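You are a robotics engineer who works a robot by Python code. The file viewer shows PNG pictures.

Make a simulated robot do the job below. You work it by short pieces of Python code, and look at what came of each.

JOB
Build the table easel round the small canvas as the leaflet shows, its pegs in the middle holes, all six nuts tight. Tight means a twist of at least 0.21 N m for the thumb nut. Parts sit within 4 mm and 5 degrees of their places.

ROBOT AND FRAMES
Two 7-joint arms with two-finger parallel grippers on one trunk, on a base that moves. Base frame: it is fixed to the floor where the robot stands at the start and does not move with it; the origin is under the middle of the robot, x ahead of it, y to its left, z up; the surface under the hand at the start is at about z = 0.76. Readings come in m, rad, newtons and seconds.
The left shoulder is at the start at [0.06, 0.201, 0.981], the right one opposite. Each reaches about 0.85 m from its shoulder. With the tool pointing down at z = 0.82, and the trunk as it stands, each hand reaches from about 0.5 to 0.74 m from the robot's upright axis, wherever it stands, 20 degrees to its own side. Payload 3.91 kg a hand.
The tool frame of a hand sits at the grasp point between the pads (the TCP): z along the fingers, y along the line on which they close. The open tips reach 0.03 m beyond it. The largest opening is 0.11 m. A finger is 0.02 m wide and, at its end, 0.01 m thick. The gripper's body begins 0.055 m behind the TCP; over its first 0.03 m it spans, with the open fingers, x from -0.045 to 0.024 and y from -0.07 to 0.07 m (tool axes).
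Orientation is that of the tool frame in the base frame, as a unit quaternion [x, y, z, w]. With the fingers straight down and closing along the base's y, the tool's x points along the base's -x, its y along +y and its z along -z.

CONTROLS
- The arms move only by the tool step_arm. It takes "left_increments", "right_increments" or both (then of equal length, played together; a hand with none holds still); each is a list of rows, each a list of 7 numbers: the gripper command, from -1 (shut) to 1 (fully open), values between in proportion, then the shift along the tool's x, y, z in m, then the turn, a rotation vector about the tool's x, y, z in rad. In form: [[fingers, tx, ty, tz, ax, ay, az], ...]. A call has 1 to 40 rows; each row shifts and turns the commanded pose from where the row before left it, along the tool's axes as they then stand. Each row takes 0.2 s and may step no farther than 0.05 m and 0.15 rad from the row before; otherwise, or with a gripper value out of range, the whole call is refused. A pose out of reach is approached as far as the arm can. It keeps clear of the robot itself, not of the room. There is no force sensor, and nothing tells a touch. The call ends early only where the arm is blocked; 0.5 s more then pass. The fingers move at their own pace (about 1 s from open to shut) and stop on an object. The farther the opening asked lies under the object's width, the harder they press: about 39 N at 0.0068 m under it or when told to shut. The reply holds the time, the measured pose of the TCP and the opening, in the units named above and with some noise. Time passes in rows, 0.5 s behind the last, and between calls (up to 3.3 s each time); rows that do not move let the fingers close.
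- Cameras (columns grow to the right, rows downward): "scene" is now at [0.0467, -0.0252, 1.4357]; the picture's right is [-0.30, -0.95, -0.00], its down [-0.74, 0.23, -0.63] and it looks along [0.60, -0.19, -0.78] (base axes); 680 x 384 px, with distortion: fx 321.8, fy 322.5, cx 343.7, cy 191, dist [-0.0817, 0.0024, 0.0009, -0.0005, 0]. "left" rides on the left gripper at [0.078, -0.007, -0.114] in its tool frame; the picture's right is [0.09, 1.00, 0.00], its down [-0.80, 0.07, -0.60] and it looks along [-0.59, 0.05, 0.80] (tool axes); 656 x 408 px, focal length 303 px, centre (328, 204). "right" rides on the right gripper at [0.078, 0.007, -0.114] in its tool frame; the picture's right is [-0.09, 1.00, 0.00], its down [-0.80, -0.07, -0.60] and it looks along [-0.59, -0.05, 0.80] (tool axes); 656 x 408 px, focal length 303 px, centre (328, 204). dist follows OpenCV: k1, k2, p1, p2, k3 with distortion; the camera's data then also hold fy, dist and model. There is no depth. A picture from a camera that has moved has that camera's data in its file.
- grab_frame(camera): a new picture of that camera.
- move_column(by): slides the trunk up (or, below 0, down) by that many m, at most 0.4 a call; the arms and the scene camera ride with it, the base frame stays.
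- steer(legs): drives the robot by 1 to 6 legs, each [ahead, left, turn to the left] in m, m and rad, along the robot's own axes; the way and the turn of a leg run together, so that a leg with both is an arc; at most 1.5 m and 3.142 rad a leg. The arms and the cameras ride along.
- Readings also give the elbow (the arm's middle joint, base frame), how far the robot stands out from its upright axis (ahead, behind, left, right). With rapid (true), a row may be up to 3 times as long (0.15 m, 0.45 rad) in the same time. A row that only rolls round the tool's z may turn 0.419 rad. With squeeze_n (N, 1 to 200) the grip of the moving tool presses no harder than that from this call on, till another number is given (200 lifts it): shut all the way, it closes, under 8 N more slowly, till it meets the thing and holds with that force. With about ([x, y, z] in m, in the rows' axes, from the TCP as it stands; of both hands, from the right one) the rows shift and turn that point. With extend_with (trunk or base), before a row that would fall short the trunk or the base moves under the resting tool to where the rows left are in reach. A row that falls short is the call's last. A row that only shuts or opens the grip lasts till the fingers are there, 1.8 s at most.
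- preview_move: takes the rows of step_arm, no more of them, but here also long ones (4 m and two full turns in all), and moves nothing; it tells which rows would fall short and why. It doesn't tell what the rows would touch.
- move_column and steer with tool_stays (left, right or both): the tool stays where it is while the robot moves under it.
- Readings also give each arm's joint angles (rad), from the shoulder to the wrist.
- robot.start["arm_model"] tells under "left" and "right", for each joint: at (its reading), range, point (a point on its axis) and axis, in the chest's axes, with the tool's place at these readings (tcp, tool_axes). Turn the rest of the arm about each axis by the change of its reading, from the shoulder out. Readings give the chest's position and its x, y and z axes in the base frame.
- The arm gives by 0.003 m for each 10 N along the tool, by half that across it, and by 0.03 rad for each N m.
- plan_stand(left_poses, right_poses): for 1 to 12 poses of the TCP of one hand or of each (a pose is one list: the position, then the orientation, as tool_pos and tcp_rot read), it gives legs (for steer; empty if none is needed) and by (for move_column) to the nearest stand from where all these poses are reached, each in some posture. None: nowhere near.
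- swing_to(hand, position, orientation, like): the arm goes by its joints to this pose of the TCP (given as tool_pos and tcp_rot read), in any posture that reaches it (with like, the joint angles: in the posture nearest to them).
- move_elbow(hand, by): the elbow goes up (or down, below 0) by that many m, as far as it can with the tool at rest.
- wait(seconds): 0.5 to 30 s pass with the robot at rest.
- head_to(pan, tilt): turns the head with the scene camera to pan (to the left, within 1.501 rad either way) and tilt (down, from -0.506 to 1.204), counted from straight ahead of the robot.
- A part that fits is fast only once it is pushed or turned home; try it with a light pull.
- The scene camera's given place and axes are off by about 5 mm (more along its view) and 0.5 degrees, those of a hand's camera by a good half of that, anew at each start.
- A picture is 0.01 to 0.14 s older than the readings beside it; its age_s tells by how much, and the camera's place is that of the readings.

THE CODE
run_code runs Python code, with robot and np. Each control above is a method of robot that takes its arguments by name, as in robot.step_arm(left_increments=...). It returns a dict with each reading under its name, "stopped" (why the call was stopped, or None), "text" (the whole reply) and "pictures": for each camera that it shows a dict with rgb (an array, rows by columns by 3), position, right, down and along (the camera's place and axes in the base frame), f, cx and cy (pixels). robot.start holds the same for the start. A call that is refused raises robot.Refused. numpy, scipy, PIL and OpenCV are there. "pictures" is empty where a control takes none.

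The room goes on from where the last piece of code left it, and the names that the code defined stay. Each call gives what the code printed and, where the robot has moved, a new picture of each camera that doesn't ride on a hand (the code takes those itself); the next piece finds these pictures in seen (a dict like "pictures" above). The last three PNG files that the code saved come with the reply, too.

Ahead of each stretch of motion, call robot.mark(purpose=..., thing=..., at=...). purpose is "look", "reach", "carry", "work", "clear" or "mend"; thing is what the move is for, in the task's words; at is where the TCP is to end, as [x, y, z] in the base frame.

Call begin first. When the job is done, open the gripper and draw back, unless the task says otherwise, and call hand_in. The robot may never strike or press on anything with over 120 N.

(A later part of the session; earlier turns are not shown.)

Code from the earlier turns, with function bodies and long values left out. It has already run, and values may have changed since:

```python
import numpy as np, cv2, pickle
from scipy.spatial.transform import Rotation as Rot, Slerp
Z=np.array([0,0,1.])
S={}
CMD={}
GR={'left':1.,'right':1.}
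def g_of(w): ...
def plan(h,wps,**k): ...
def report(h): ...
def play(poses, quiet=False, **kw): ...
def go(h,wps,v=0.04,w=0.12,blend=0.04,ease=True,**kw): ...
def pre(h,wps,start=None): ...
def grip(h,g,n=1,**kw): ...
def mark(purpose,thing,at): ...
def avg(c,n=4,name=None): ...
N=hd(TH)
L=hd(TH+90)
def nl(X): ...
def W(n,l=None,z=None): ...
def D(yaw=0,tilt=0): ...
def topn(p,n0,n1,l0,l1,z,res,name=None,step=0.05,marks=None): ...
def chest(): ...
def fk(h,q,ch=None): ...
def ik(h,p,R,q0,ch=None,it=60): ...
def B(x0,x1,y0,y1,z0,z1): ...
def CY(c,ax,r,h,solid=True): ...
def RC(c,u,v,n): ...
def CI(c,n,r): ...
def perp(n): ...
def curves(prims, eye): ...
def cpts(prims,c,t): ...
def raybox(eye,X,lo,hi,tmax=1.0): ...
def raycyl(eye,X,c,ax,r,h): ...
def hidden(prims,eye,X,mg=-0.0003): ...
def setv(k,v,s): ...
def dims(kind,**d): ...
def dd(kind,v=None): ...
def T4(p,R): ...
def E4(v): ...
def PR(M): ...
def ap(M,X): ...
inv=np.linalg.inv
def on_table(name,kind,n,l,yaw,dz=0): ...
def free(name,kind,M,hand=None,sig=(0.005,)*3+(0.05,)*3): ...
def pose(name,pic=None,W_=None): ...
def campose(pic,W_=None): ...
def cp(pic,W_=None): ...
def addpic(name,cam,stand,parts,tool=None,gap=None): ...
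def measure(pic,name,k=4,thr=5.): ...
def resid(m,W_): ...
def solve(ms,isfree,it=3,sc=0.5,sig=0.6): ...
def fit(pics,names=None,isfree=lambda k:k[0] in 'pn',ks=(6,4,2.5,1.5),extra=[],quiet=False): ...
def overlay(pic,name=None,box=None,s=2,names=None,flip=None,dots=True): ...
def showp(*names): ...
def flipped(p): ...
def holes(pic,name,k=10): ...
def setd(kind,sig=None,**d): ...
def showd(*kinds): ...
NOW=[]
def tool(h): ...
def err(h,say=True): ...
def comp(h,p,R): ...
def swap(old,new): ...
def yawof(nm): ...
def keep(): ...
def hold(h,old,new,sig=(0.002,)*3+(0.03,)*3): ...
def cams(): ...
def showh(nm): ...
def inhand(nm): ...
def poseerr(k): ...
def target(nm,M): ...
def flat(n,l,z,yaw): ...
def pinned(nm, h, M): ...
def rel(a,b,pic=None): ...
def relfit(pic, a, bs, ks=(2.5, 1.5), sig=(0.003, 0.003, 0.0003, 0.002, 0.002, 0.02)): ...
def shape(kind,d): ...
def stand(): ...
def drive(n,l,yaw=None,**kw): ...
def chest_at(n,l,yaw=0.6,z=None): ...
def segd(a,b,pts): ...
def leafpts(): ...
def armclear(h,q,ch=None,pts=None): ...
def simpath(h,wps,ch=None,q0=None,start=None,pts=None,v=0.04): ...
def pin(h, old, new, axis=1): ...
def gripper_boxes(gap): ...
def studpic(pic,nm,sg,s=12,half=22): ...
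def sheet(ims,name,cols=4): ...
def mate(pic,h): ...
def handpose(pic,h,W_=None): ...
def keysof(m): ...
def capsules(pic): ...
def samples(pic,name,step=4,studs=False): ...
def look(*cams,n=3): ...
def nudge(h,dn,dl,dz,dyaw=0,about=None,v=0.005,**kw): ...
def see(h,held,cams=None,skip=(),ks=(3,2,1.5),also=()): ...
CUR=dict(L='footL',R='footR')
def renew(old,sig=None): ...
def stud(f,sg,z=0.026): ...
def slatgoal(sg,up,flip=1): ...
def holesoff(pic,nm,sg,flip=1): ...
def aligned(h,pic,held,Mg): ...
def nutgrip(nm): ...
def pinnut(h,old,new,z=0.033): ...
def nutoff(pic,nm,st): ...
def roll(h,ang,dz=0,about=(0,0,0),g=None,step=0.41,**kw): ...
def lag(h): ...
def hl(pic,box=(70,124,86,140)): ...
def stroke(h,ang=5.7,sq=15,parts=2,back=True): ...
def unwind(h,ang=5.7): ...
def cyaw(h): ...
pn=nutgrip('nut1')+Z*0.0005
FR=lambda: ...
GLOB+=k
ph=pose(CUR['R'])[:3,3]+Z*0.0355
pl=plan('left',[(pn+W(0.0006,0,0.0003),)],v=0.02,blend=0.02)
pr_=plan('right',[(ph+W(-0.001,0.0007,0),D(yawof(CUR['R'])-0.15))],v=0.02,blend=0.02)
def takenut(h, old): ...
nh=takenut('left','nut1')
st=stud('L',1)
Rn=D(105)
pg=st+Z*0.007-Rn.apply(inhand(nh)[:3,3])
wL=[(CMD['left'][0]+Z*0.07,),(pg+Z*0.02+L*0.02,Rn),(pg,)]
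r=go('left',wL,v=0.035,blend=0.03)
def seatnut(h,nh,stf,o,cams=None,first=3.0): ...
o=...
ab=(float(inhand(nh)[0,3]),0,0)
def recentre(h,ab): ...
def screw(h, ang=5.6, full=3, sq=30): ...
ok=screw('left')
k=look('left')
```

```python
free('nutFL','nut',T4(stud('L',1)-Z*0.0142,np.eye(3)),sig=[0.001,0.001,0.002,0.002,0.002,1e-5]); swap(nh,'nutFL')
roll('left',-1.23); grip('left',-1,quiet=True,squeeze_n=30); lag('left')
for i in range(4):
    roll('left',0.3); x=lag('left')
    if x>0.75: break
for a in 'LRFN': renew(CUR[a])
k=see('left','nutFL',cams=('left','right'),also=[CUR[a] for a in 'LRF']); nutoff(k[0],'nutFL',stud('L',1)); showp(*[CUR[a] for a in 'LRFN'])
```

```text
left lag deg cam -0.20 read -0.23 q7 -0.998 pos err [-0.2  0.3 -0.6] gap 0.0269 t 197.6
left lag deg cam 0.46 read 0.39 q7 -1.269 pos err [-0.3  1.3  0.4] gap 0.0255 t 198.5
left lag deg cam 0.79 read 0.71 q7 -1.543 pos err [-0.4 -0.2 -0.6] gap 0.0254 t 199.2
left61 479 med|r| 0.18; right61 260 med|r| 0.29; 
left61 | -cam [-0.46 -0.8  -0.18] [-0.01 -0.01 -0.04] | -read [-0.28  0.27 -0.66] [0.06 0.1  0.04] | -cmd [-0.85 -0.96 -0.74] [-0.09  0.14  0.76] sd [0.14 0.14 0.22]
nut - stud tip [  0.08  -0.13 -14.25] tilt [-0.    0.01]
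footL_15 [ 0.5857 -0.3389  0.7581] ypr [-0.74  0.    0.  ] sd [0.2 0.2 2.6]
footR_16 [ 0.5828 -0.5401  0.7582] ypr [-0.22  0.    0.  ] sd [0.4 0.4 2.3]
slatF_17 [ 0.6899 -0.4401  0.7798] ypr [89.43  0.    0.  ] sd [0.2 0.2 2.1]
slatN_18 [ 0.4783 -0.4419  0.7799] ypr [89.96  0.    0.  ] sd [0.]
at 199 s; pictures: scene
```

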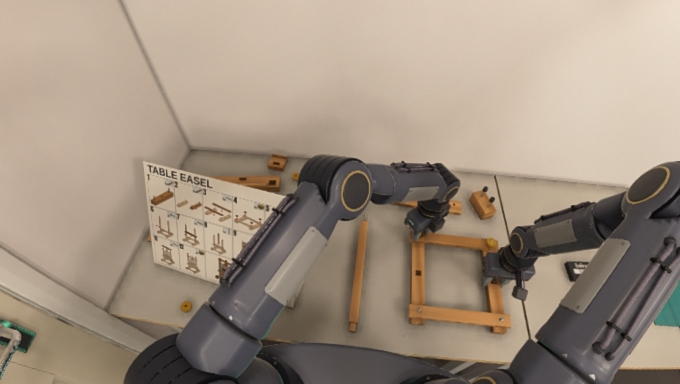

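```python
mark('clear','second nut',CMD['left'][0]+Z*0.05)
grip('left',g_of(0.046),quiet=True,squeeze_n=200); lag('left')
k=see('left','nutFL',cams=('left','right'),also=[CUR[a] for a in 'LRF']); showp(*[CUR[a] for a in 'LRFN'])
y0=cyaw('left'); print(y0)
pn=nutgrip('nut0')+Z*0.001
wL=[(CMD['left'][0]+Z*0.05,),(W(0.60,-0.27,0.94),D(-90)),(W(0.50,-0.13,0.99),D(-30)),(W(0.47,0.05,0.99),D(25)),(pn+Z*0.11-L*0.02,D(80)),(pn+Z*0.05,)]
simpath('left',wL+[(pn,)]); pre('left',wL+[(pn,)])
```

```text
left lag deg cam -0.17 read -0.21 q7 -1.559 pos err [-0.8  1.3  0.3] gap 0.0461 t 199.9
left62 431 med|r| 0.16; right62 284 med|r| 0.27; 
left62 | -cam [-0.31 -1.38 -0.99] [ 0.03 -0.   -0.08] | -read [-1.49  0.5  -0.63] [-0.03 -0.01 -0.04] | -cmd [-1.14 -0.05 -0.72] [ 0.01  0.14 -0.25] sd [0.13 0.14 0.21]
footL_15 [ 0.5853 -0.3393  0.7581] ypr [-0.6  0.   0. ] sd [0.2 0.3 3.4]
footR_16 [ 0.5829 -0.5409  0.7582] ypr [-0.08  0.    0.  ] sd [0.4 0.4 2.3]
slatF_17 [ 0.69   -0.4402  0.7798] ypr [89.68  0.    0.  ] sd [0.2 0.2 2.5]
slatN_18 [ 0.4783 -0.4419  0.7799] ypr [89.96  0.    0.  ] sd [0.]
-140.79889411112316
left err 0.0001 q [ 0.62  0.78 -0.34  2.09  0.27  0.03  0.27] elbow [0.418 0.235 1.309] {'up': 0.154, 'fore': 0.128, 'wrist': 0.095, 'cam': 0.105, 'body': 0.059}
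every row is in reach
at 200 s; pictures: scene
```

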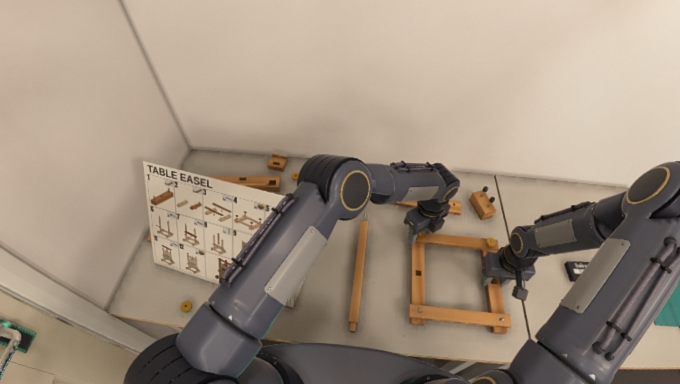

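```python
mark('reach','third nut',pn)
r=go('left',wL,v=0.04,w=0.145); print(nl(r['left_elbow']))
k=look('left'); fit([k],isfree=lambda q:q[0]=='n',ks=(4,2.5,1.5)); poseerr(k)
x=ap(inv(handpose(k,'left')),pose('nut0')[:3,3]); print(x*1000)
overlay(k,'a.png')
```

```text
left pos [0.4821 0.0749 0.8408] err mm [-0.6  1.8 -1.7] rot err deg [-0.11  0.2   0.07] gap 0.0461 q [ 0.51  0.63 -0.45  2.16  0.22  0.14  0.33] t 206.9
[0.3981 0.2107 1.354 ]
left63 58 med|r| 0.25; 
left63 | -cam [-0.35  0.72  0.14] [ 0.   -0.    0.01] | -read [-0.56 -0.1   0.11] [ 0.01 -0.15 -0.14] | -cmd [-1.79  1.34 -1.62] [-0.16  0.   -0.07] sd [0.29 0.17 0.61]
[ 0.7769 -1.9557 82.8855]
at 207 s; pictures: scene, a.png
```

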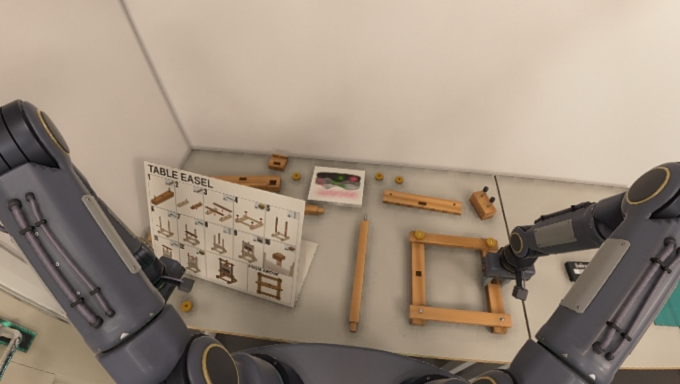

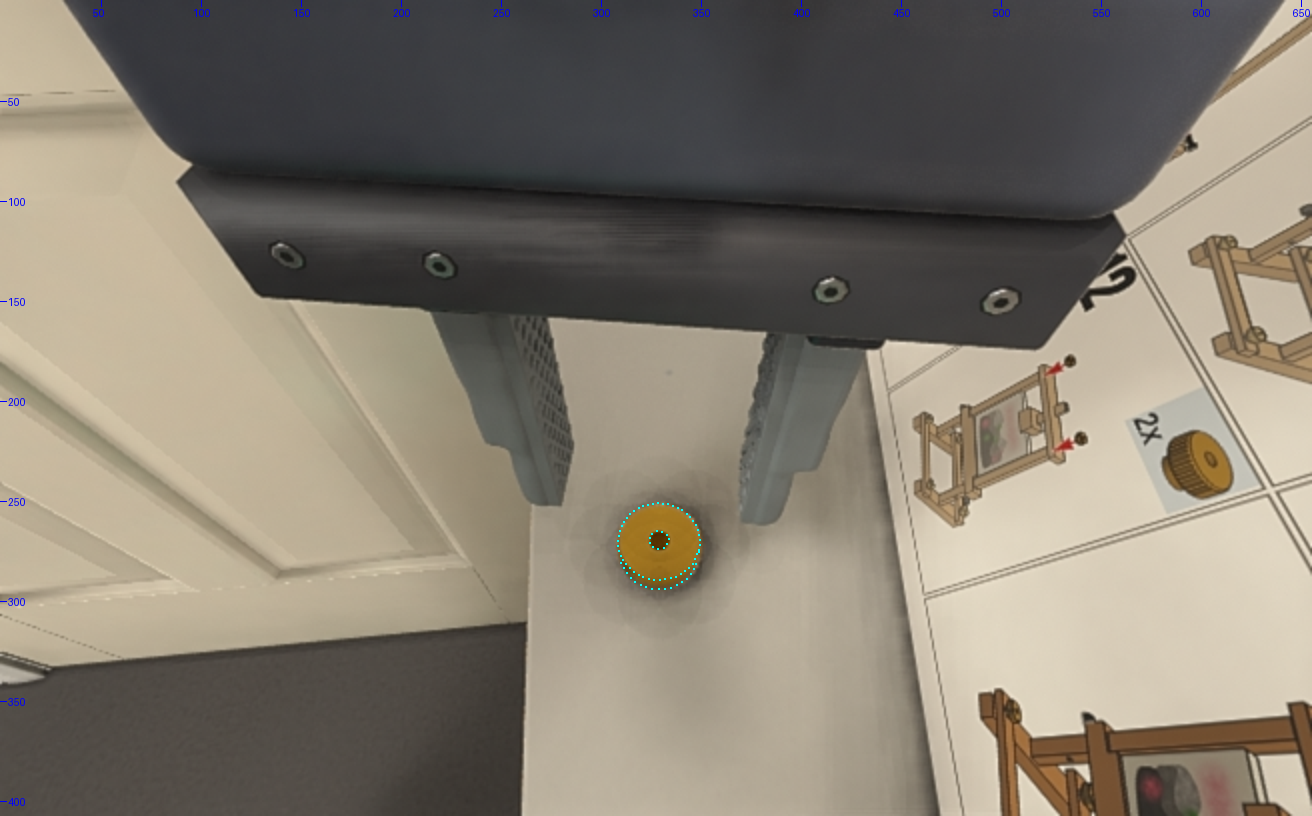

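```python
go('left',[(pn+W(0.0016,-0.001,0.0008),)],v=0.02,blend=0.02,quiet=True)
grip('left',g_of(0.015))
nh=takenut('left','nut0')
ks=look('scene','right'); fit(ks,names=[x for x in NOW if x!=nh],isfree=lambda q:q[0]=='n' or q in FR(),ks=(3,2,1.5)); showp(*[CUR[a] for a in 'LRFN'])
st=stud('L',-1); Rn=D(80); pg=st+Z*0.007-Rn.apply(inhand(nh)[:3,3])+W(0.0012,0,0.0005)
wL=[(CMD['left'][0]+Z*0.10,),(W(0.455,0.07,0.99),),(W(0.49,-0.15,0.98),),(pg+Z*0.05+L*0.02,Rn),(pg,)]
simpath('left',wL); pre('left',wL)
mark('carry','third nut',pg)
r=go('left',wL,v=0.04,blend=0.04); print([x for x in r['text'].split('\n') if 'allow' in x])
k=see('left',nh,cams=('left','right'),also=[CUR[a] for a in 'LN']); showh(nh); o=nutoff(k[0],nh,stud('L',-1)); showp(*[CUR[a] for a in 'LRFN'])
overlay(k[0],'a.png')
```

```text
left pos [0.4837 0.071  0.7911] err mm [-0.1 -0.6 -2.2] rot err deg [-0.17  0.3  -0.09] gap 0.0249 q [ 0.62  0.78 -0.34  2.1   0.23  0.04  0.32] t 208.9
left64 62 med|r| 0.34; 
left64 | -cam [-0.46  0.24 -0.17] [-0.    0.    0.01] | -read [-0.32  0.67  2.54] [-0.02 -0.08  0.1 ] | -cmd [-0.23  0.07  0.31] [-0.28  0.14  0.01] sd [0.68 0.68 0.62]
nut in hand [-1.6153 -0.225  35.5984]
scene65 358 med|r| 0.13; right65 268 med|r| 0.31; 
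footL_15 [ 0.5839 -0.3397  0.7581] ypr [-0.12  0.    0.  ] sd [1.1 0.4 4.9]
footR_16 [ 0.5839 -0.5401  0.7582] ypr [0.17 0.   0.  ] sd [0.4 0.3 2.4]
slatF_17 [ 0.6899 -0.4403  0.7798] ypr [90.26  0.    0.  ] sd [0.5 3.  6.3]
slatN_18 [ 0.4782 -0.4401  0.7799] ypr [90.51  0.    0.  ] sd [0.6 0.7 6.4]
left err 0.0001 q [-1.31  1.37 -0.53  1.62  0.63  0.63  1.89] elbow [ 0.317 -0.253  1.305] {'up': 0.311, 'fore': 0.137, 'wrist': 0.103, 'cam': 0.115, 'body': 0.065}
every row is in reach
left pos [ 0.321  -0.4932  0.8485] err mm [-0.4  0.  -0.4] rot err deg [-0.06  0.1   0.07] gap 0.0249 q [-1.29  1.35 -0.51  1.63  0.61  0.62  1.91] t 214.2
["left joints allow a turn about the tool's z of: [6.109, -1.396]"]
left66 562 med|r| 0.19; right66 234 med|r| 0.41; 
left66 | -cam [-0.77 -0.67  0.02] [-0.03  0.04 -0.  ] | -read [0.34 0.25 0.26] [ 0.01 -0.08 -0.04] | -cmd [-0.02  0.14 -0.16] [-0.08 -0.01  0.02] sd [0.26 0.27 0.23]
nut0h in hand [-1.64 -0.01 35.59] axes [[-1.0, 0.0, 0.0024], [-0.0, 1.0, -0.0001], [-0.0024, -0.0001, -1.0]] moved [ 0.02 -0.01  0.01  0.09  2.4  -0.  ] sd [0.25 0.08 0.34 2.92 8.92 0.01]
nut - stud tip [0.9  1.86 7.35] tilt [0.02 0.22]
footL_15 [ 0.5842 -0.341   0.7581] ypr [0.15 0.   0.  ] sd [0.2 0.2 2.3]
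footR_16 [ 0.5839 -0.5401  0.7582] ypr [0.17 0.   0.  ] sd [0.4 0.3 2.4]
slatF_17 [ 0.6899 -0.4403  0.7798] ypr [90.26  0.    0.  ] sd [0.5 3.  6.3]
slatN_18 [ 0.4791 -0.4411  0.7799] ypr [90.52  0.    0.  ] sd [0.4 0.4 3.6]
at 214 s; pictures: scene, a.png
```

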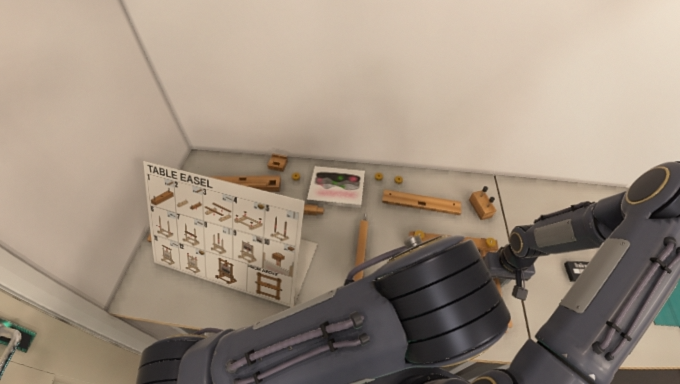

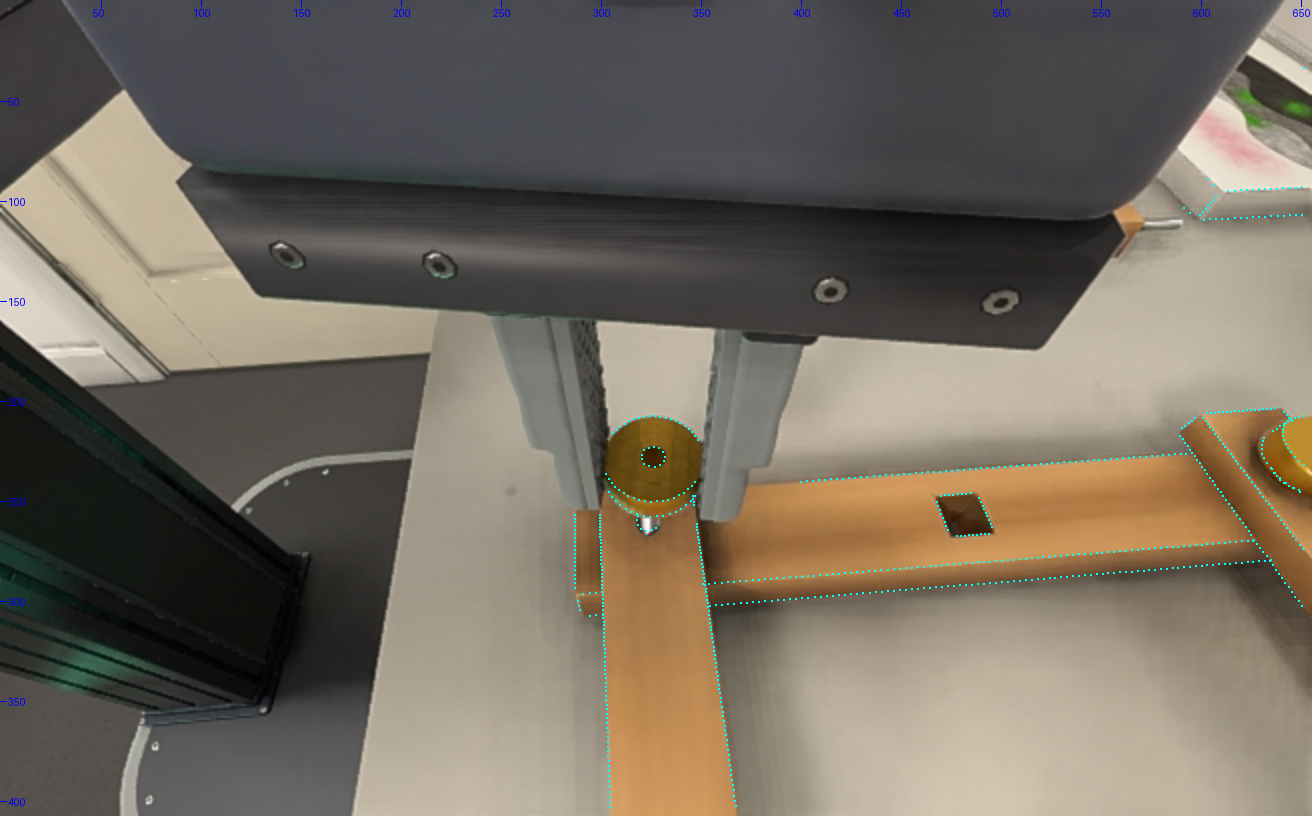

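```python
o[1]=1.6
k,o=seatnut('left',nh,lambda:stud('L',-1),o,first=3.5)
if o[2]<-2:
    mark('work','third nut',CMD['left'][0]-Z*0.011)
    nudge('left',-0.5*o[0],-0.5*o[1],-(9.85+o[2])-2.0,v=0.003)
    k=see('left',None,cams=('left',)); o=nutoff(k[0],nh,stud('L',-1))
overlay(k[0],'a.png',(200,170,460,340),5)
r=robot.preview_move(left_increments=[[-1,0,0,0,0,0,0.4]]*14); print(r['text'])
```

```text
left67 509 med|r| 0.21; 
left67 | -cam [ 1.09 -0.65  0.02] [-0.    0.    0.02] | -read [0.3  0.94 0.53] [-0.05 -0.06  0.01] | -cmd [ 0.16  0.52 -0.35] [-0.14  0.02  0.08] sd [0.15 0.08 0.19]
nut - stud tip [ 0.25  0.76 -3.69] tilt [0.04 0.27]
left68 504 med|r| 0.21; 
left68 | -cam [ 0.65 -0.37 -0.28] [ 0.    0.03 -0.  ] | -read [ 0.28  0.81 -0.68] [ 0.01 -0.09 -0.16] | -cmd [-0.24  1.22 -0.4 ] [-0.08 -0.02 -0.09] sd [0.15 0.07 0.2 ]
nut - stud tip [ -0.25   1.12 -11.9 ] tilt [0.01 0.21]
every row is in reach
at 216 s; pictures: scene, a.png
```

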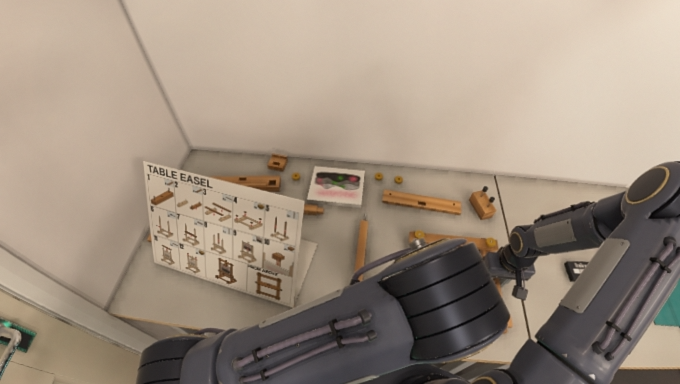

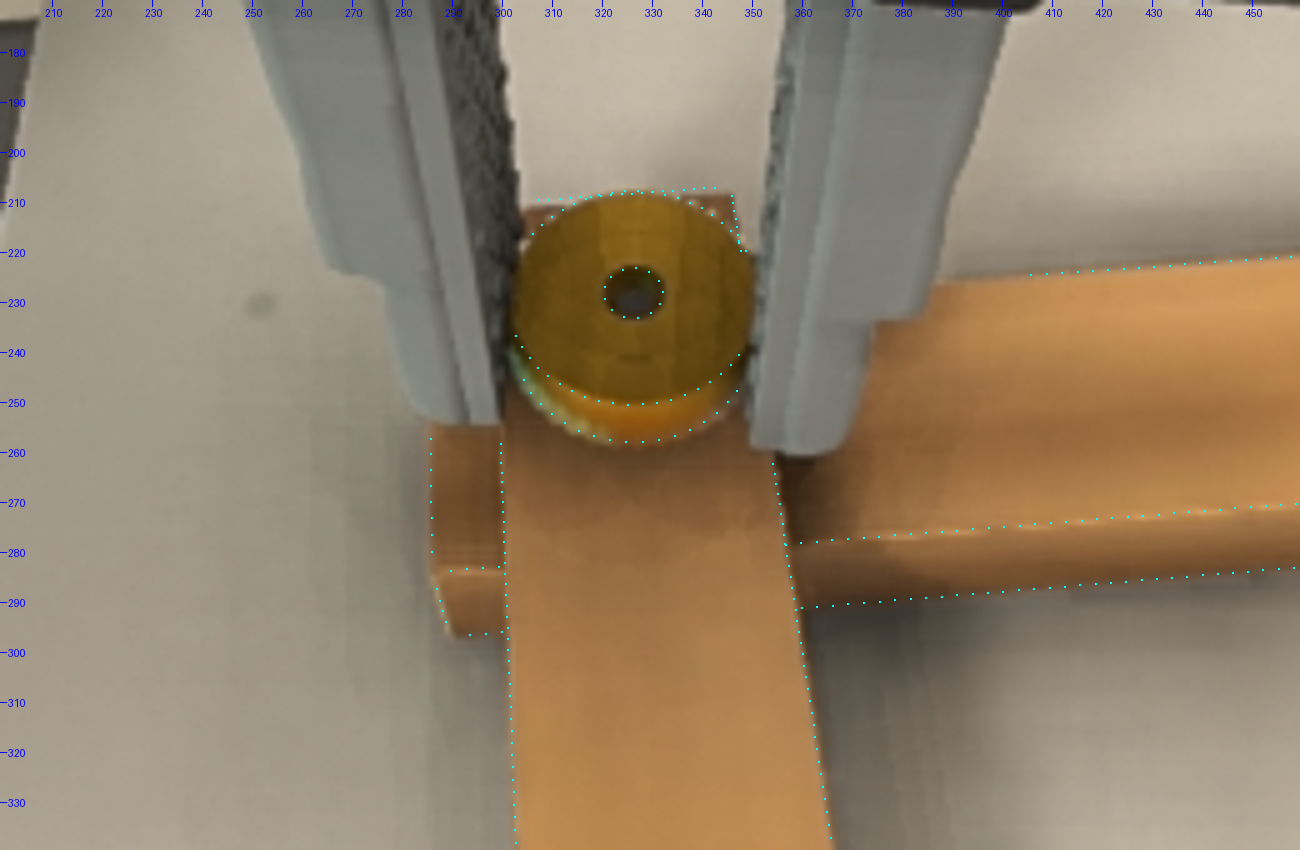

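```python
nudge('left',0,0,-1.6)
roll('left',5.6,about=(-0.0005,0,0),squeeze_n=30); lag('left'); print(armclear('left',S['left_q']),nl(S['r']['left_elbow']))
def tighten(h,steps,thr=0.65):
    base=lag(h)
    for a in steps:
        r=roll(h,a); x=lag(h)
        if r['stopped']: return False
        if x-base>thr and x>0.5: return True
    return False
def screw(h,ang=5.6,full=3,sq=30,steps=(2.0,0.8,0.4,0.4,0.4,0.4,0.4,0.4,0.4)):
    for i in range(full):
        grip(h,g_of(0.04),quiet=True); roll(h,-ang); grip(h,-1,quiet=True,squeeze_n=sq); r=roll(h,ang); x=lag(h)
        if r['stopped'] or x>0.6: return x>0.6
    grip(h,g_of(0.04),quiet=True); roll(h,-ang); grip(h,-1,quiet=True,squeeze_n=sq)
    return tighten(h,steps)
if not S['r']['stopped']: print(screw('left'))
k=look('left'); fit([k],names=[x for x in NOW if x!=nh],isfree=lambda q:q[0]=='n',ks=(3,2,1.5)); overlay(k,'a.png',(200,170,460,340),5,dots=False)
```

```text
left lag deg cam -0.00 read -0.10 q7 -2.454 pos err [0.4 1.5 0.8] gap 0.0249 t 220.1
{'up': 0.181, 'fore': 0.169, 'wrist': 0.26, 'cam': 0.282, 'body': 0.237} [ 0.5181 -0.111   1.2402]
left lag deg cam -0.20 read -0.35 q7 -2.456 pos err [-0.3  0.6 -0.4] gap 0.0254 t 228.7
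left lag deg cam -0.05 read -0.19 q7 -2.457 pos err [-0.8  1.  -0.3] gap 0.0253 t 237.0
left lag deg cam 0.20 read 0.22 q7 -2.438 pos err [-1.6  0.3  0.1] gap 0.0253 t 245.4
left lag deg cam -0.19 read -0.25 q7 1.939 pos err [0.1 0.4 0.3] gap 0.0262 t 250.8
left lag deg cam -0.09 read -0.11 q7 0.522 pos err [0.  1.3 0.3] gap 0.0254 t 252.2
left lag deg cam -0.19 read -0.16 q7 -0.056 pos err [-1.4  1.4  0.6] gap 0.0254 t 253.0
left lag deg cam 0.24 read 0.03 q7 -0.356 pos err [ 0.2  2.7 -0.1] gap 0.0254 t 253.6
left lag deg cam 0.32 read 0.29 q7 -0.668 pos err [0.  2.6 0.4] gap 0.0254 t 254.3
left lag deg cam 0.42 read 0.44 q7 -0.995 pos err [0.7 1.4 0.2] gap 0.0254 t 254.9
left lag deg cam 0.60 read 0.50 q7 -1.337 pos err [-0.4  0.9  0.3] gap 0.0254 t 255.5
True
left69 602 med|r| 0.27;
at 256 s; pictures: scene, a.png
```

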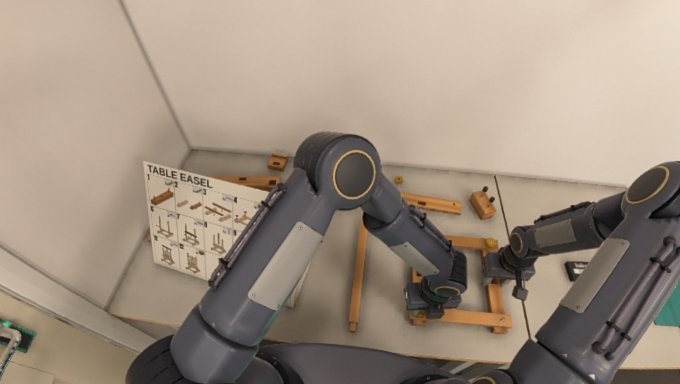

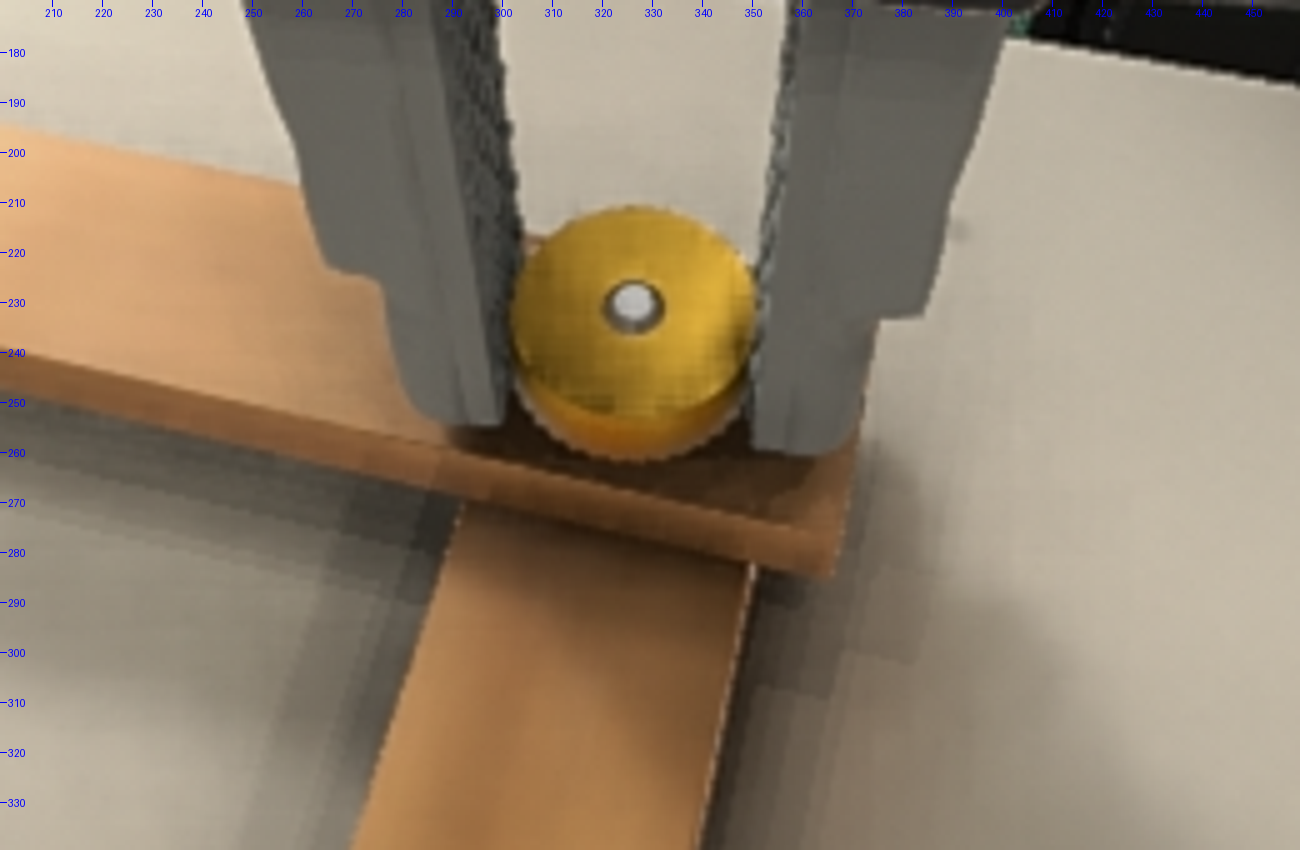

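```python
free('nutNL','nut',T4(stud('L',-1)-Z*0.0142,np.eye(3)),sig=[0.001,0.001,0.002,0.002,0.002,1e-5]); swap(nh,'nutNL')
mark('clear','third nut',W(0.50,-0.17,0.90))
play({'left':[(CMD['left'][0],CMD['left'][1],g_of(0.056))],'right':[(CMD['right'][0],CMD['right'][1],g_of(0.056))]},quiet=True,squeeze_n=200); lag('left'); print(cyaw('left'))
wL=[(CMD['left'][0]+Z*0.06,),(W(0.50,-0.17,0.90),D(-170))]
wR=[(CMD['right'][0]+Z*0.07,),(W(0.66,-0.47,0.91),D(60),g_of(0.046))]
play({'left':plan('left',wL,v=0.03),'right':plan('right',wR,v=0.03,w=0.14)})
pn=nutgrip('nut4')+Z*0.0012
mark('reach','fourth nut',pn)
drive(0.25,-0.18)
wR=[(pn+Z*0.09+W(-0.03,-0.02,0),D(95)),(pn+Z*0.05,)]
simpath('right',wR+[(pn,)]); pre('right',wR+[(pn,)])
```

```text
left lag deg cam -0.05 read 0.05 q7 -1.347 pos err [-0.7  0.4  0.7] gap 0.0563 t 256.5
-172.10142985756227
left pos [ 0.4035 -0.3406  0.9014] err mm [0.6 0.8 1.4] rot err deg [-0.25 -0.21 -0.21] gap 0.0563 q [-0.3   0.91  0.32  2.08 -1.04  0.66 -1.48] t 259.5
right pos [ 0.4422 -0.6792  0.9119] err mm [ 0.4 -0.   1.9] rot err deg [ 0.08 -0.22  0.04] gap 0.0462 q [ 0.44  0.76  0.31  1.67 -0.79  0.83 -0.67] t 259.5
stand [ 0.2515 -0.1797] 0.6582896528898736 z 1.1299 L [ 0.5795 -0.1677  0.9001] R [ 0.7402 -0.4686  0.9113] t 260.9
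right err 0.0001 q [ 0.06  1.56  0.43  0.61 -0.88  1.14 -1.25] elbow [ 0.65  -0.396  1.128] {'up': 0.294, 'fore': 0.278, 'wrist': 0.322, 'cam': 0.342, 'body': 0.3}
every row is in reach
at 261 s; pictures: scene
```

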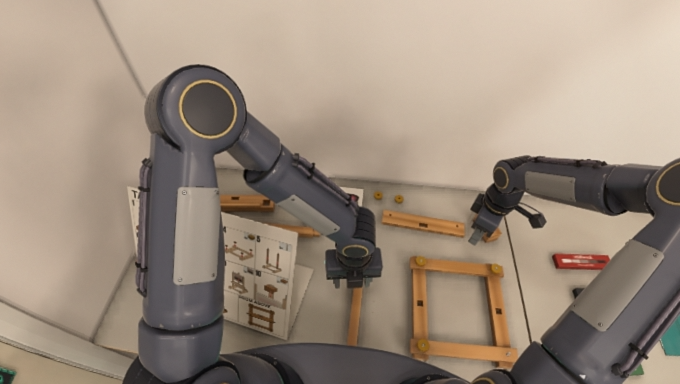

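```python
r=go('right',wR+[(pn,)],v=0.03,blend=0.03)
k=look('right'); fit([k],isfree=lambda q:q[0]=='n',ks=(4,2.5,1.5)); poseerr(k)
x=ap(inv(handpose(k,'right')),pose('nut4')[:3,3]); print(x*1000)
if abs(x[0])<0.0025 and abs(x[1])<0.004 and 0.0315<x[2]<0.0365:
    grip('right',g_of(0.015)); nh=takenut('right','nut4')
overlay(k,'a.png')
```

```text
right pos [ 0.744  -0.5971  0.7928] err mm [0.6 0.4 0.1] rot err deg [ 0.05 -0.25 -0.08] gap 0.0462 q [ 0.05  1.55  0.39  0.61 -0.84  1.13 -1.25] t 263.7
right70 345 med|r| 0.18; 
right70 | -cam [-0.56  0.83  0.14] [ 0.01  0.02 -0.03] | -read [ 0.4   0.23 -0.67] [ 0.02  0.05 -0.11] | -cmd [ 0.84  0.8  -0.6 ] [ 0.15 -0.17 -0.19] sd [0.1  0.08 0.18]
[ 0.8097  1.0169 34.0903]
right pos [ 0.7444 -0.5969  0.793 ] err mm [1.  0.6 0.3] rot err deg [-0.02 -0.16 -0.08] gap 0.0255 q [ 0.05  1.55  0.39  0.61 -0.84  1.13 -1.26] t 264.7
right71 378 med|r| 0.16; 
right71 | -cam [-0.37  1.89  0.6 ] [0.02 0.01 0.  ] | -read [ 0.01  0.64 -0.92] [ 0.12  0.05 -0.13] | -cmd [ 0.76  1.54 -0.65] [ 0.15 -0.11 -0.21] sd [0.11 0.11 0.23]
nut in hand [ 1.4914  0.352  34.0411]
at 265 s; pictures: scene, a.png
```

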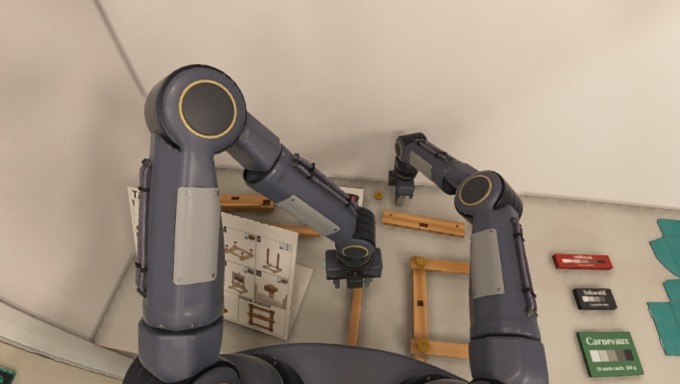

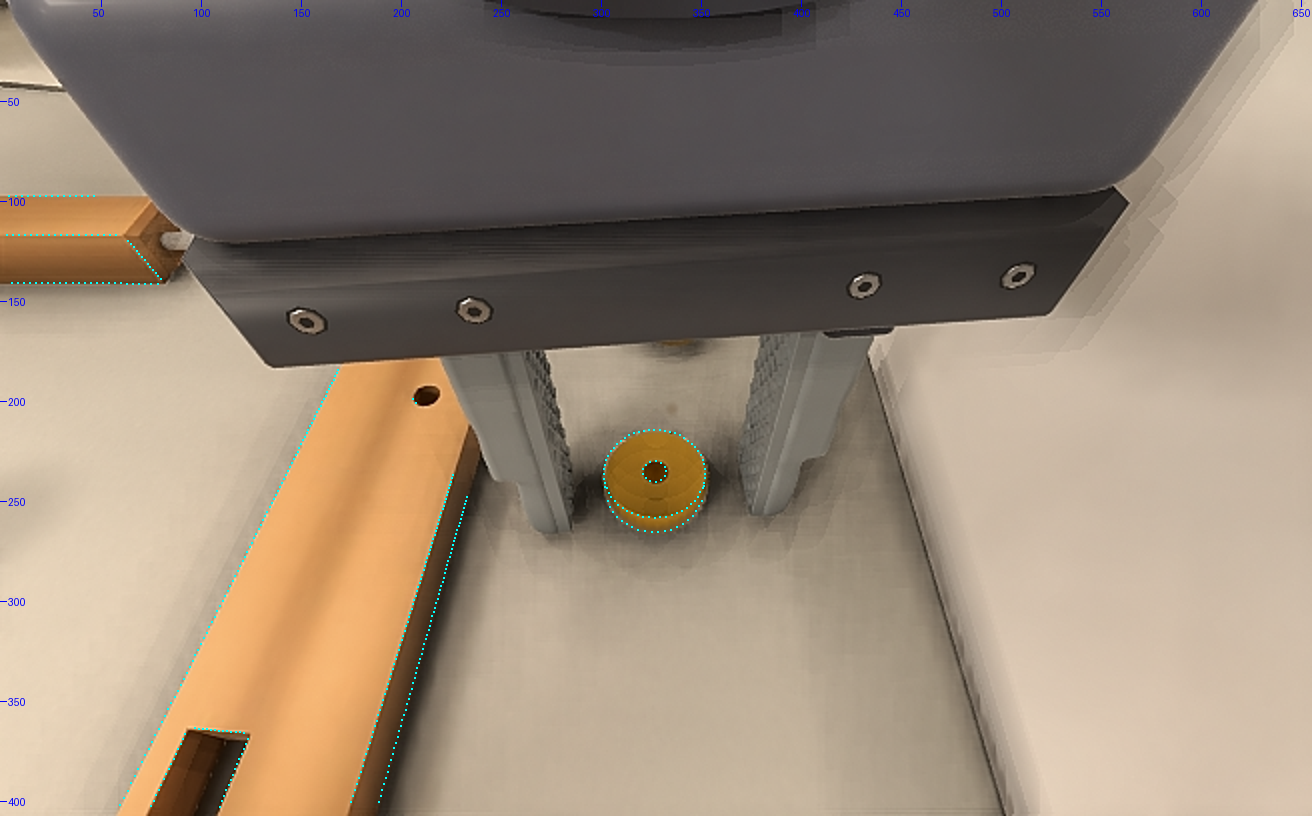

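```python
st=stud('R',-1); Rn=D(100); pg=st+Z*0.007-Rn.apply(inhand(nh)[:3,3])+W(-0.0005,0,0.0005)
wR=[(CMD['right'][0]+Z*0.08-N*0.005,),(W(0.68,-0.45,0.90),Rn),(pg+Z*0.035+N*0.02,Rn),(pg,)]
ph=ap(pose(CUR['L']),[0.012,0,0.036]); RH=D(-180+yawof(CUR['L']))
wL=[(ph+Z*0.09+L*0.03,RH),(ph+Z*0.045,)]
simpath('right',wR); pre('right',wR)
mark('carry','fourth nut',pg)
pr_=plan('right',wR,v=0.04); pl=plan('left',wL,v=0.03); pl=[(CMD['left'][0],CMD['left'][1],GR['left'])]*max(0,len(pr_)-len(pl))+pl
r=play({'right':pr_,'left':pl}); print([x for x in r['text'].split('\n') if 'allow' in x])
for a in 'LRFN': renew(CUR[a])
k=see('right',None,cams=('right','left'),also=[CUR[a] for a in 'LRN']); showp(*[CUR[a] for a in 'LRFN']); poseerr(k[1])
ph=ap(pose(CUR['L']),[0.012,0,0.036]); e=handpose(k[1],'left')[:3,3]-CMD['left'][0]
go('left',[(ph-e*0.6,D(-180+yawof(CUR['L'])))],v=0.02,blend=0.02,quiet=True); grip('left',g_of(0.02))
k=see('right',None,cams=('right','left'),also=[CUR[a] for a in 'LRN']); showp(*[CUR[a] for a in 'LRFN']); o=nutoff(k[0],nh,stud('R',-1))
overlay(k[0],'a.png'); overlay(k[1],'b.png')
```

```text
right err 0.0001 q [ 0.8   0.56 -0.03  2.38 -1.8   0.22 -0.78] elbow [ 0.439 -0.596  1.357] {'up': 0.3, 'fore': 0.281, 'wrist': 0.313, 'cam': 0.333, 'body': 0.296}
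every row is in reach
right pos [ 0.2486 -0.6761  0.8436] err mm [ 1.2  0.6 -3.8] rot err deg [-0.25 -0.06 -0.27] gap 0.0255 q [ 0.87  0.57  0.06  2.38 -1.84  0.28 -0.74] t 268.6
left pos [ 0.4283 -0.5345  0.8389] err mm [-1.4  1.2 -0.2] rot err deg [ 0.09 -0.13  0.14] gap 0.0563 q [-0.55  1.36  0.39  1.52 -0.98  0.82 -1.58] t 268.6
["left joints allow a turn about the tool's z of: [1.571, -5.934]", "right joints allow a turn about the tool's z of: [4.014, -3.316]"]
right72 582 med|r| 0.18; left72 491 med|r| 0.20; 
right72 | -cam [-0.39  1.49  0.44] [-0.13  0.12  0.03] | -read [-0.01  2.19  0.91] [0.15 0.11 0.12] | -cmd [ 0.92  3.21 -2.9 ] [-0.06 -0.04 -0.15] sd [0.41 0.24 0.2 ]
footL_21 [ 0.5837 -0.3399  0.7581] ypr [0.79 0.   0.  ] sd [0.2 0.3 2.5]
footR_22 [ 0.5843 -0.5396  0.7582] ypr [0.33 0.   0.  ] sd [0.2 0.4 1.5]
slatF_23 [ 0.6899 -0.4403  0.7798] ypr [90.26  0.    0.  ] sd [0.]
slatN_24 [ 0.479  -0.4407  0.7799] ypr [90.27  0.    0.  ] sd [0.4 0.4 3.4]
left72 | -cam [ 0.01 -0.32 -0.68] [ 0.06 -0.05  0.01] | -read [ 0.57  1.28 -0.3 ] [0.09 0.05 0.07] | -cmd [-1.19  1.91 -0.53] [ 0.22 -0.04  0.21] sd [0.14 0.34 0.28]
left pos [ 0.429  -0.5358  0.7951] err mm [-1.  -0.1  0.7] rot err deg [ 0.11 -0.02 -0.02] gap 0.0333 q [-0.55  1.46  0.35  1.47 -1.02  0.76 -1.57] t 270.5
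right73 582 med|r| 0.18; left73 492 med|r| 0.21; 
right73 | -cam [-0.08  0.17  0.51] [-0.1   0.09  0.12] | -read [ 0.64  1.02 -0.21] [0.02 0.13 0.13] | -cmd [ 1.6   1.41 -2.72] [-0.09 -0.07  0.02] sd [0.33 0.25 0.19]
footL_21 [ 0.5838 -0.3412  0.7581] ypr [1.03 0.   0.  ] sd [0.1 0.2 2.3]
footR_22 [ 0.5844 -0.5405  0.7582] ypr [0.42 0.   0.  ] sd [0.2 0.3 1.5]
slatF_23 [ 0.6899 -0.4403  0.7798] ypr [90.26  0.    0.  ] sd [0.]
slatN_24 [ 0.479  -0.4418  0.7799] ypr [90.41  0.    0.  ] sd [0.4 0.3 3.5]
nut - stud tip [0.64 2.16 4.78] tilt [-0.07  0.09]
at 271 s; pictures: scene, a.png, b.png
```

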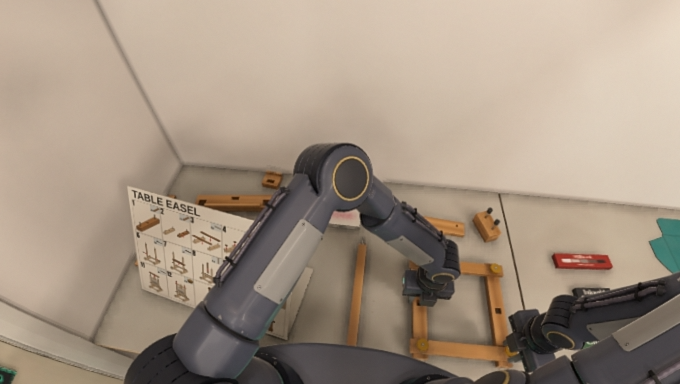

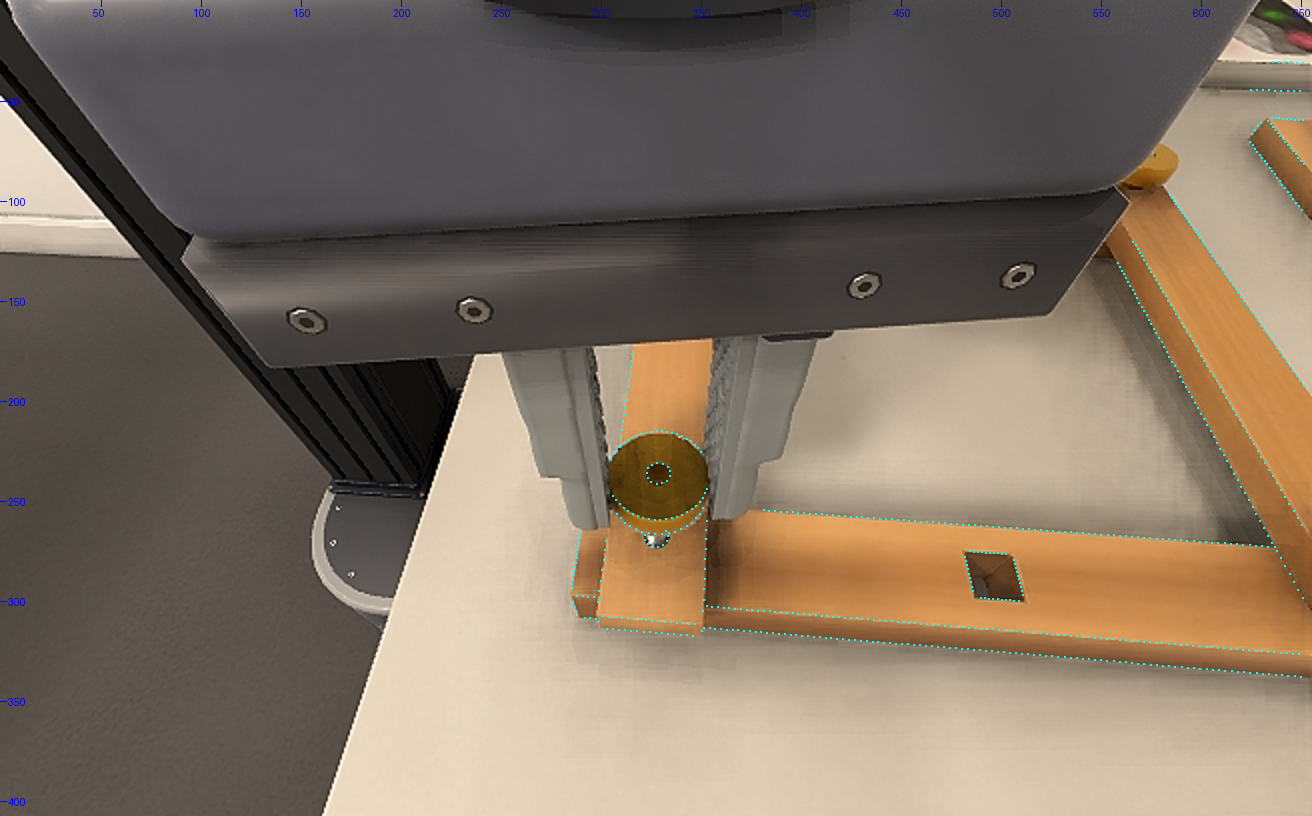

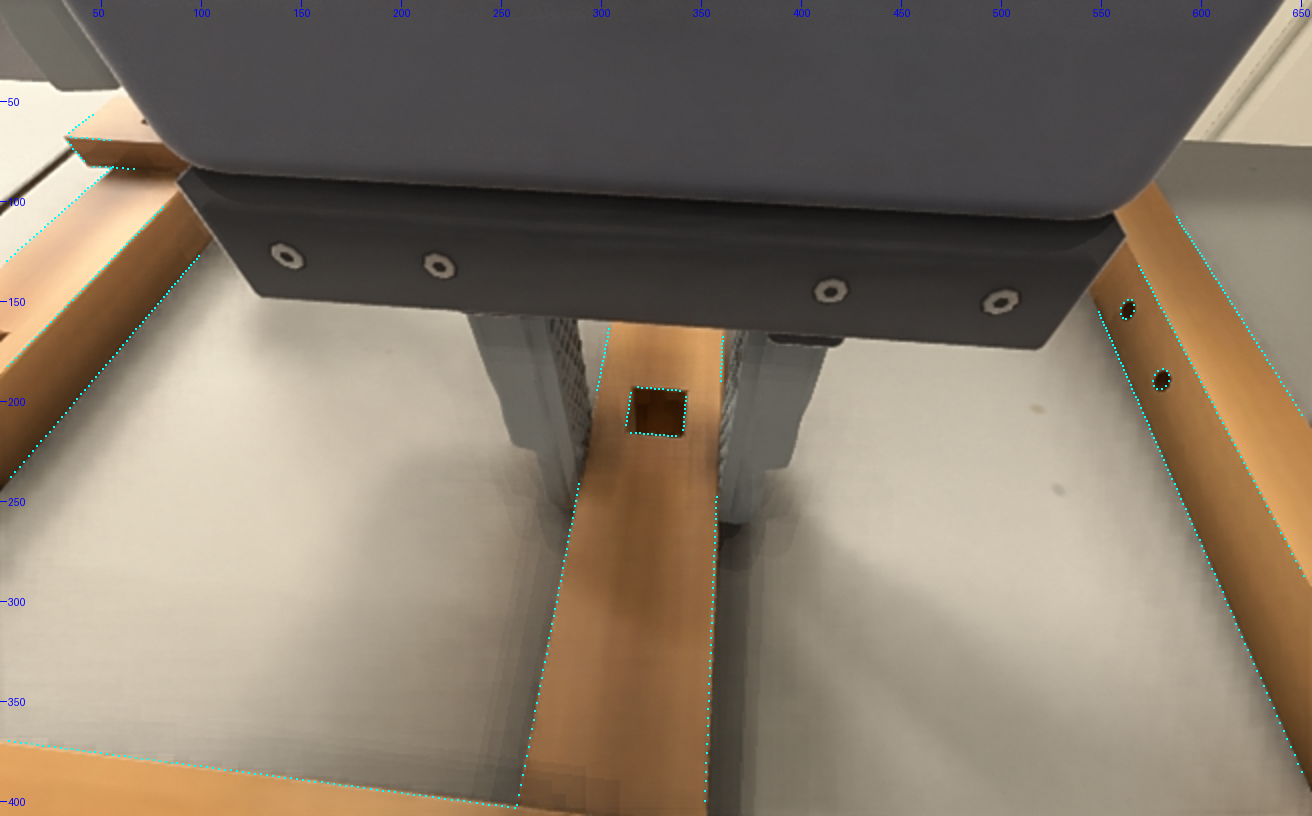

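```python
k,o=seatnut('right',nh,lambda:stud('R',-1),o,first=3.0)
if o[2]<-1.8:
    mark('work','fourth nut',CMD['right'][0]-Z*0.011)
    nudge('right',-0.5*o[0],-0.5*o[1],-(9.85+o[2])-1.8,v=0.003)
    k=see('right',None,cams=('right',)); o=nutoff(k[0],nh,stud('R',-1))
    if o[2]<-9:
        ab=(float(inhand(nh)[0,3]),0,0)
        for i in range(2):
            r=roll('right',1.8,about=ab,squeeze_n=30); lag('right'); print(S['right_q'],nl(r['right_elbow']))
        print([x for x in r['text'].split('\n') if 'allow' in x])
k=see('right',None,cams=('right',)); o=nutoff(k[0],nh,stud('R',-1))
overlay(k[0],'a.png',(200,170,460,340),5)
```

```text
right74 552 med|r| 0.17; 
right74 | -cam [0.06 0.94 0.57] [-0.02  0.04  0.27] | -read [1.23 0.47 0.35] [0.01 0.09 0.16] | -cmd [ 1.09  1.07 -1.78] [-0.1  -0.11  0.05] sd [0.1  0.08 0.17]
nut - stud tip [-0.42 -0.12 -2.06] tilt [-0.11  0.1 ]
right75 524 med|r| 0.20; 
right75 | -cam [ 1.02 -0.49  0.21] [-0.13  0.12  0.27] | -read [ 1.86  0.35 -0.67] [-0.05  0.21  0.16] | -cmd [1.44 1.07 0.39] [-0.02 -0.2   0.06] sd [0.1  0.08 0.17]
nut - stud tip [ 0.19 -0.01 -9.48] tilt [-0.2   0.02]
right lag deg cam 0.03 read 0.15 q7 0.962 pos err [-0.6  0.   0. ] gap 0.0251 t 274.0
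[ 1.227  0.675  0.438  2.356 -1.854  0.499  0.962] [ 0.3861 -0.6567  1.3121]
right lag deg cam 0.01 read 0.13 q7 2.662 pos err [ 0.   0.8 -0.5] gap 0.0251 t 275.4
[ 1.449  0.764  0.691  2.354 -1.827  0.674  2.662] [ 0.3413 -0.6815  1.2815]
["right joints allow a turn about the tool's z of: [0.349, -6.283]"]
right76 402 med|r| 0.35; 
right76 | -cam [1.18 0.27 0.05] [-0.01 -0.01 -0.03] | -read [ 0.31 -0.67 -0.33] [ 0.01 -0.   -0.15] | -cmd [ 1.22  1.06 -0.47] [-0.08  0.08 -0.02] sd [0.14 0.12 0.19]
nut - stud tip [ -0.19  -0.06 -10.34] tilt [0.08 0.08]
at 275 s; pictures: scene, a.png
```

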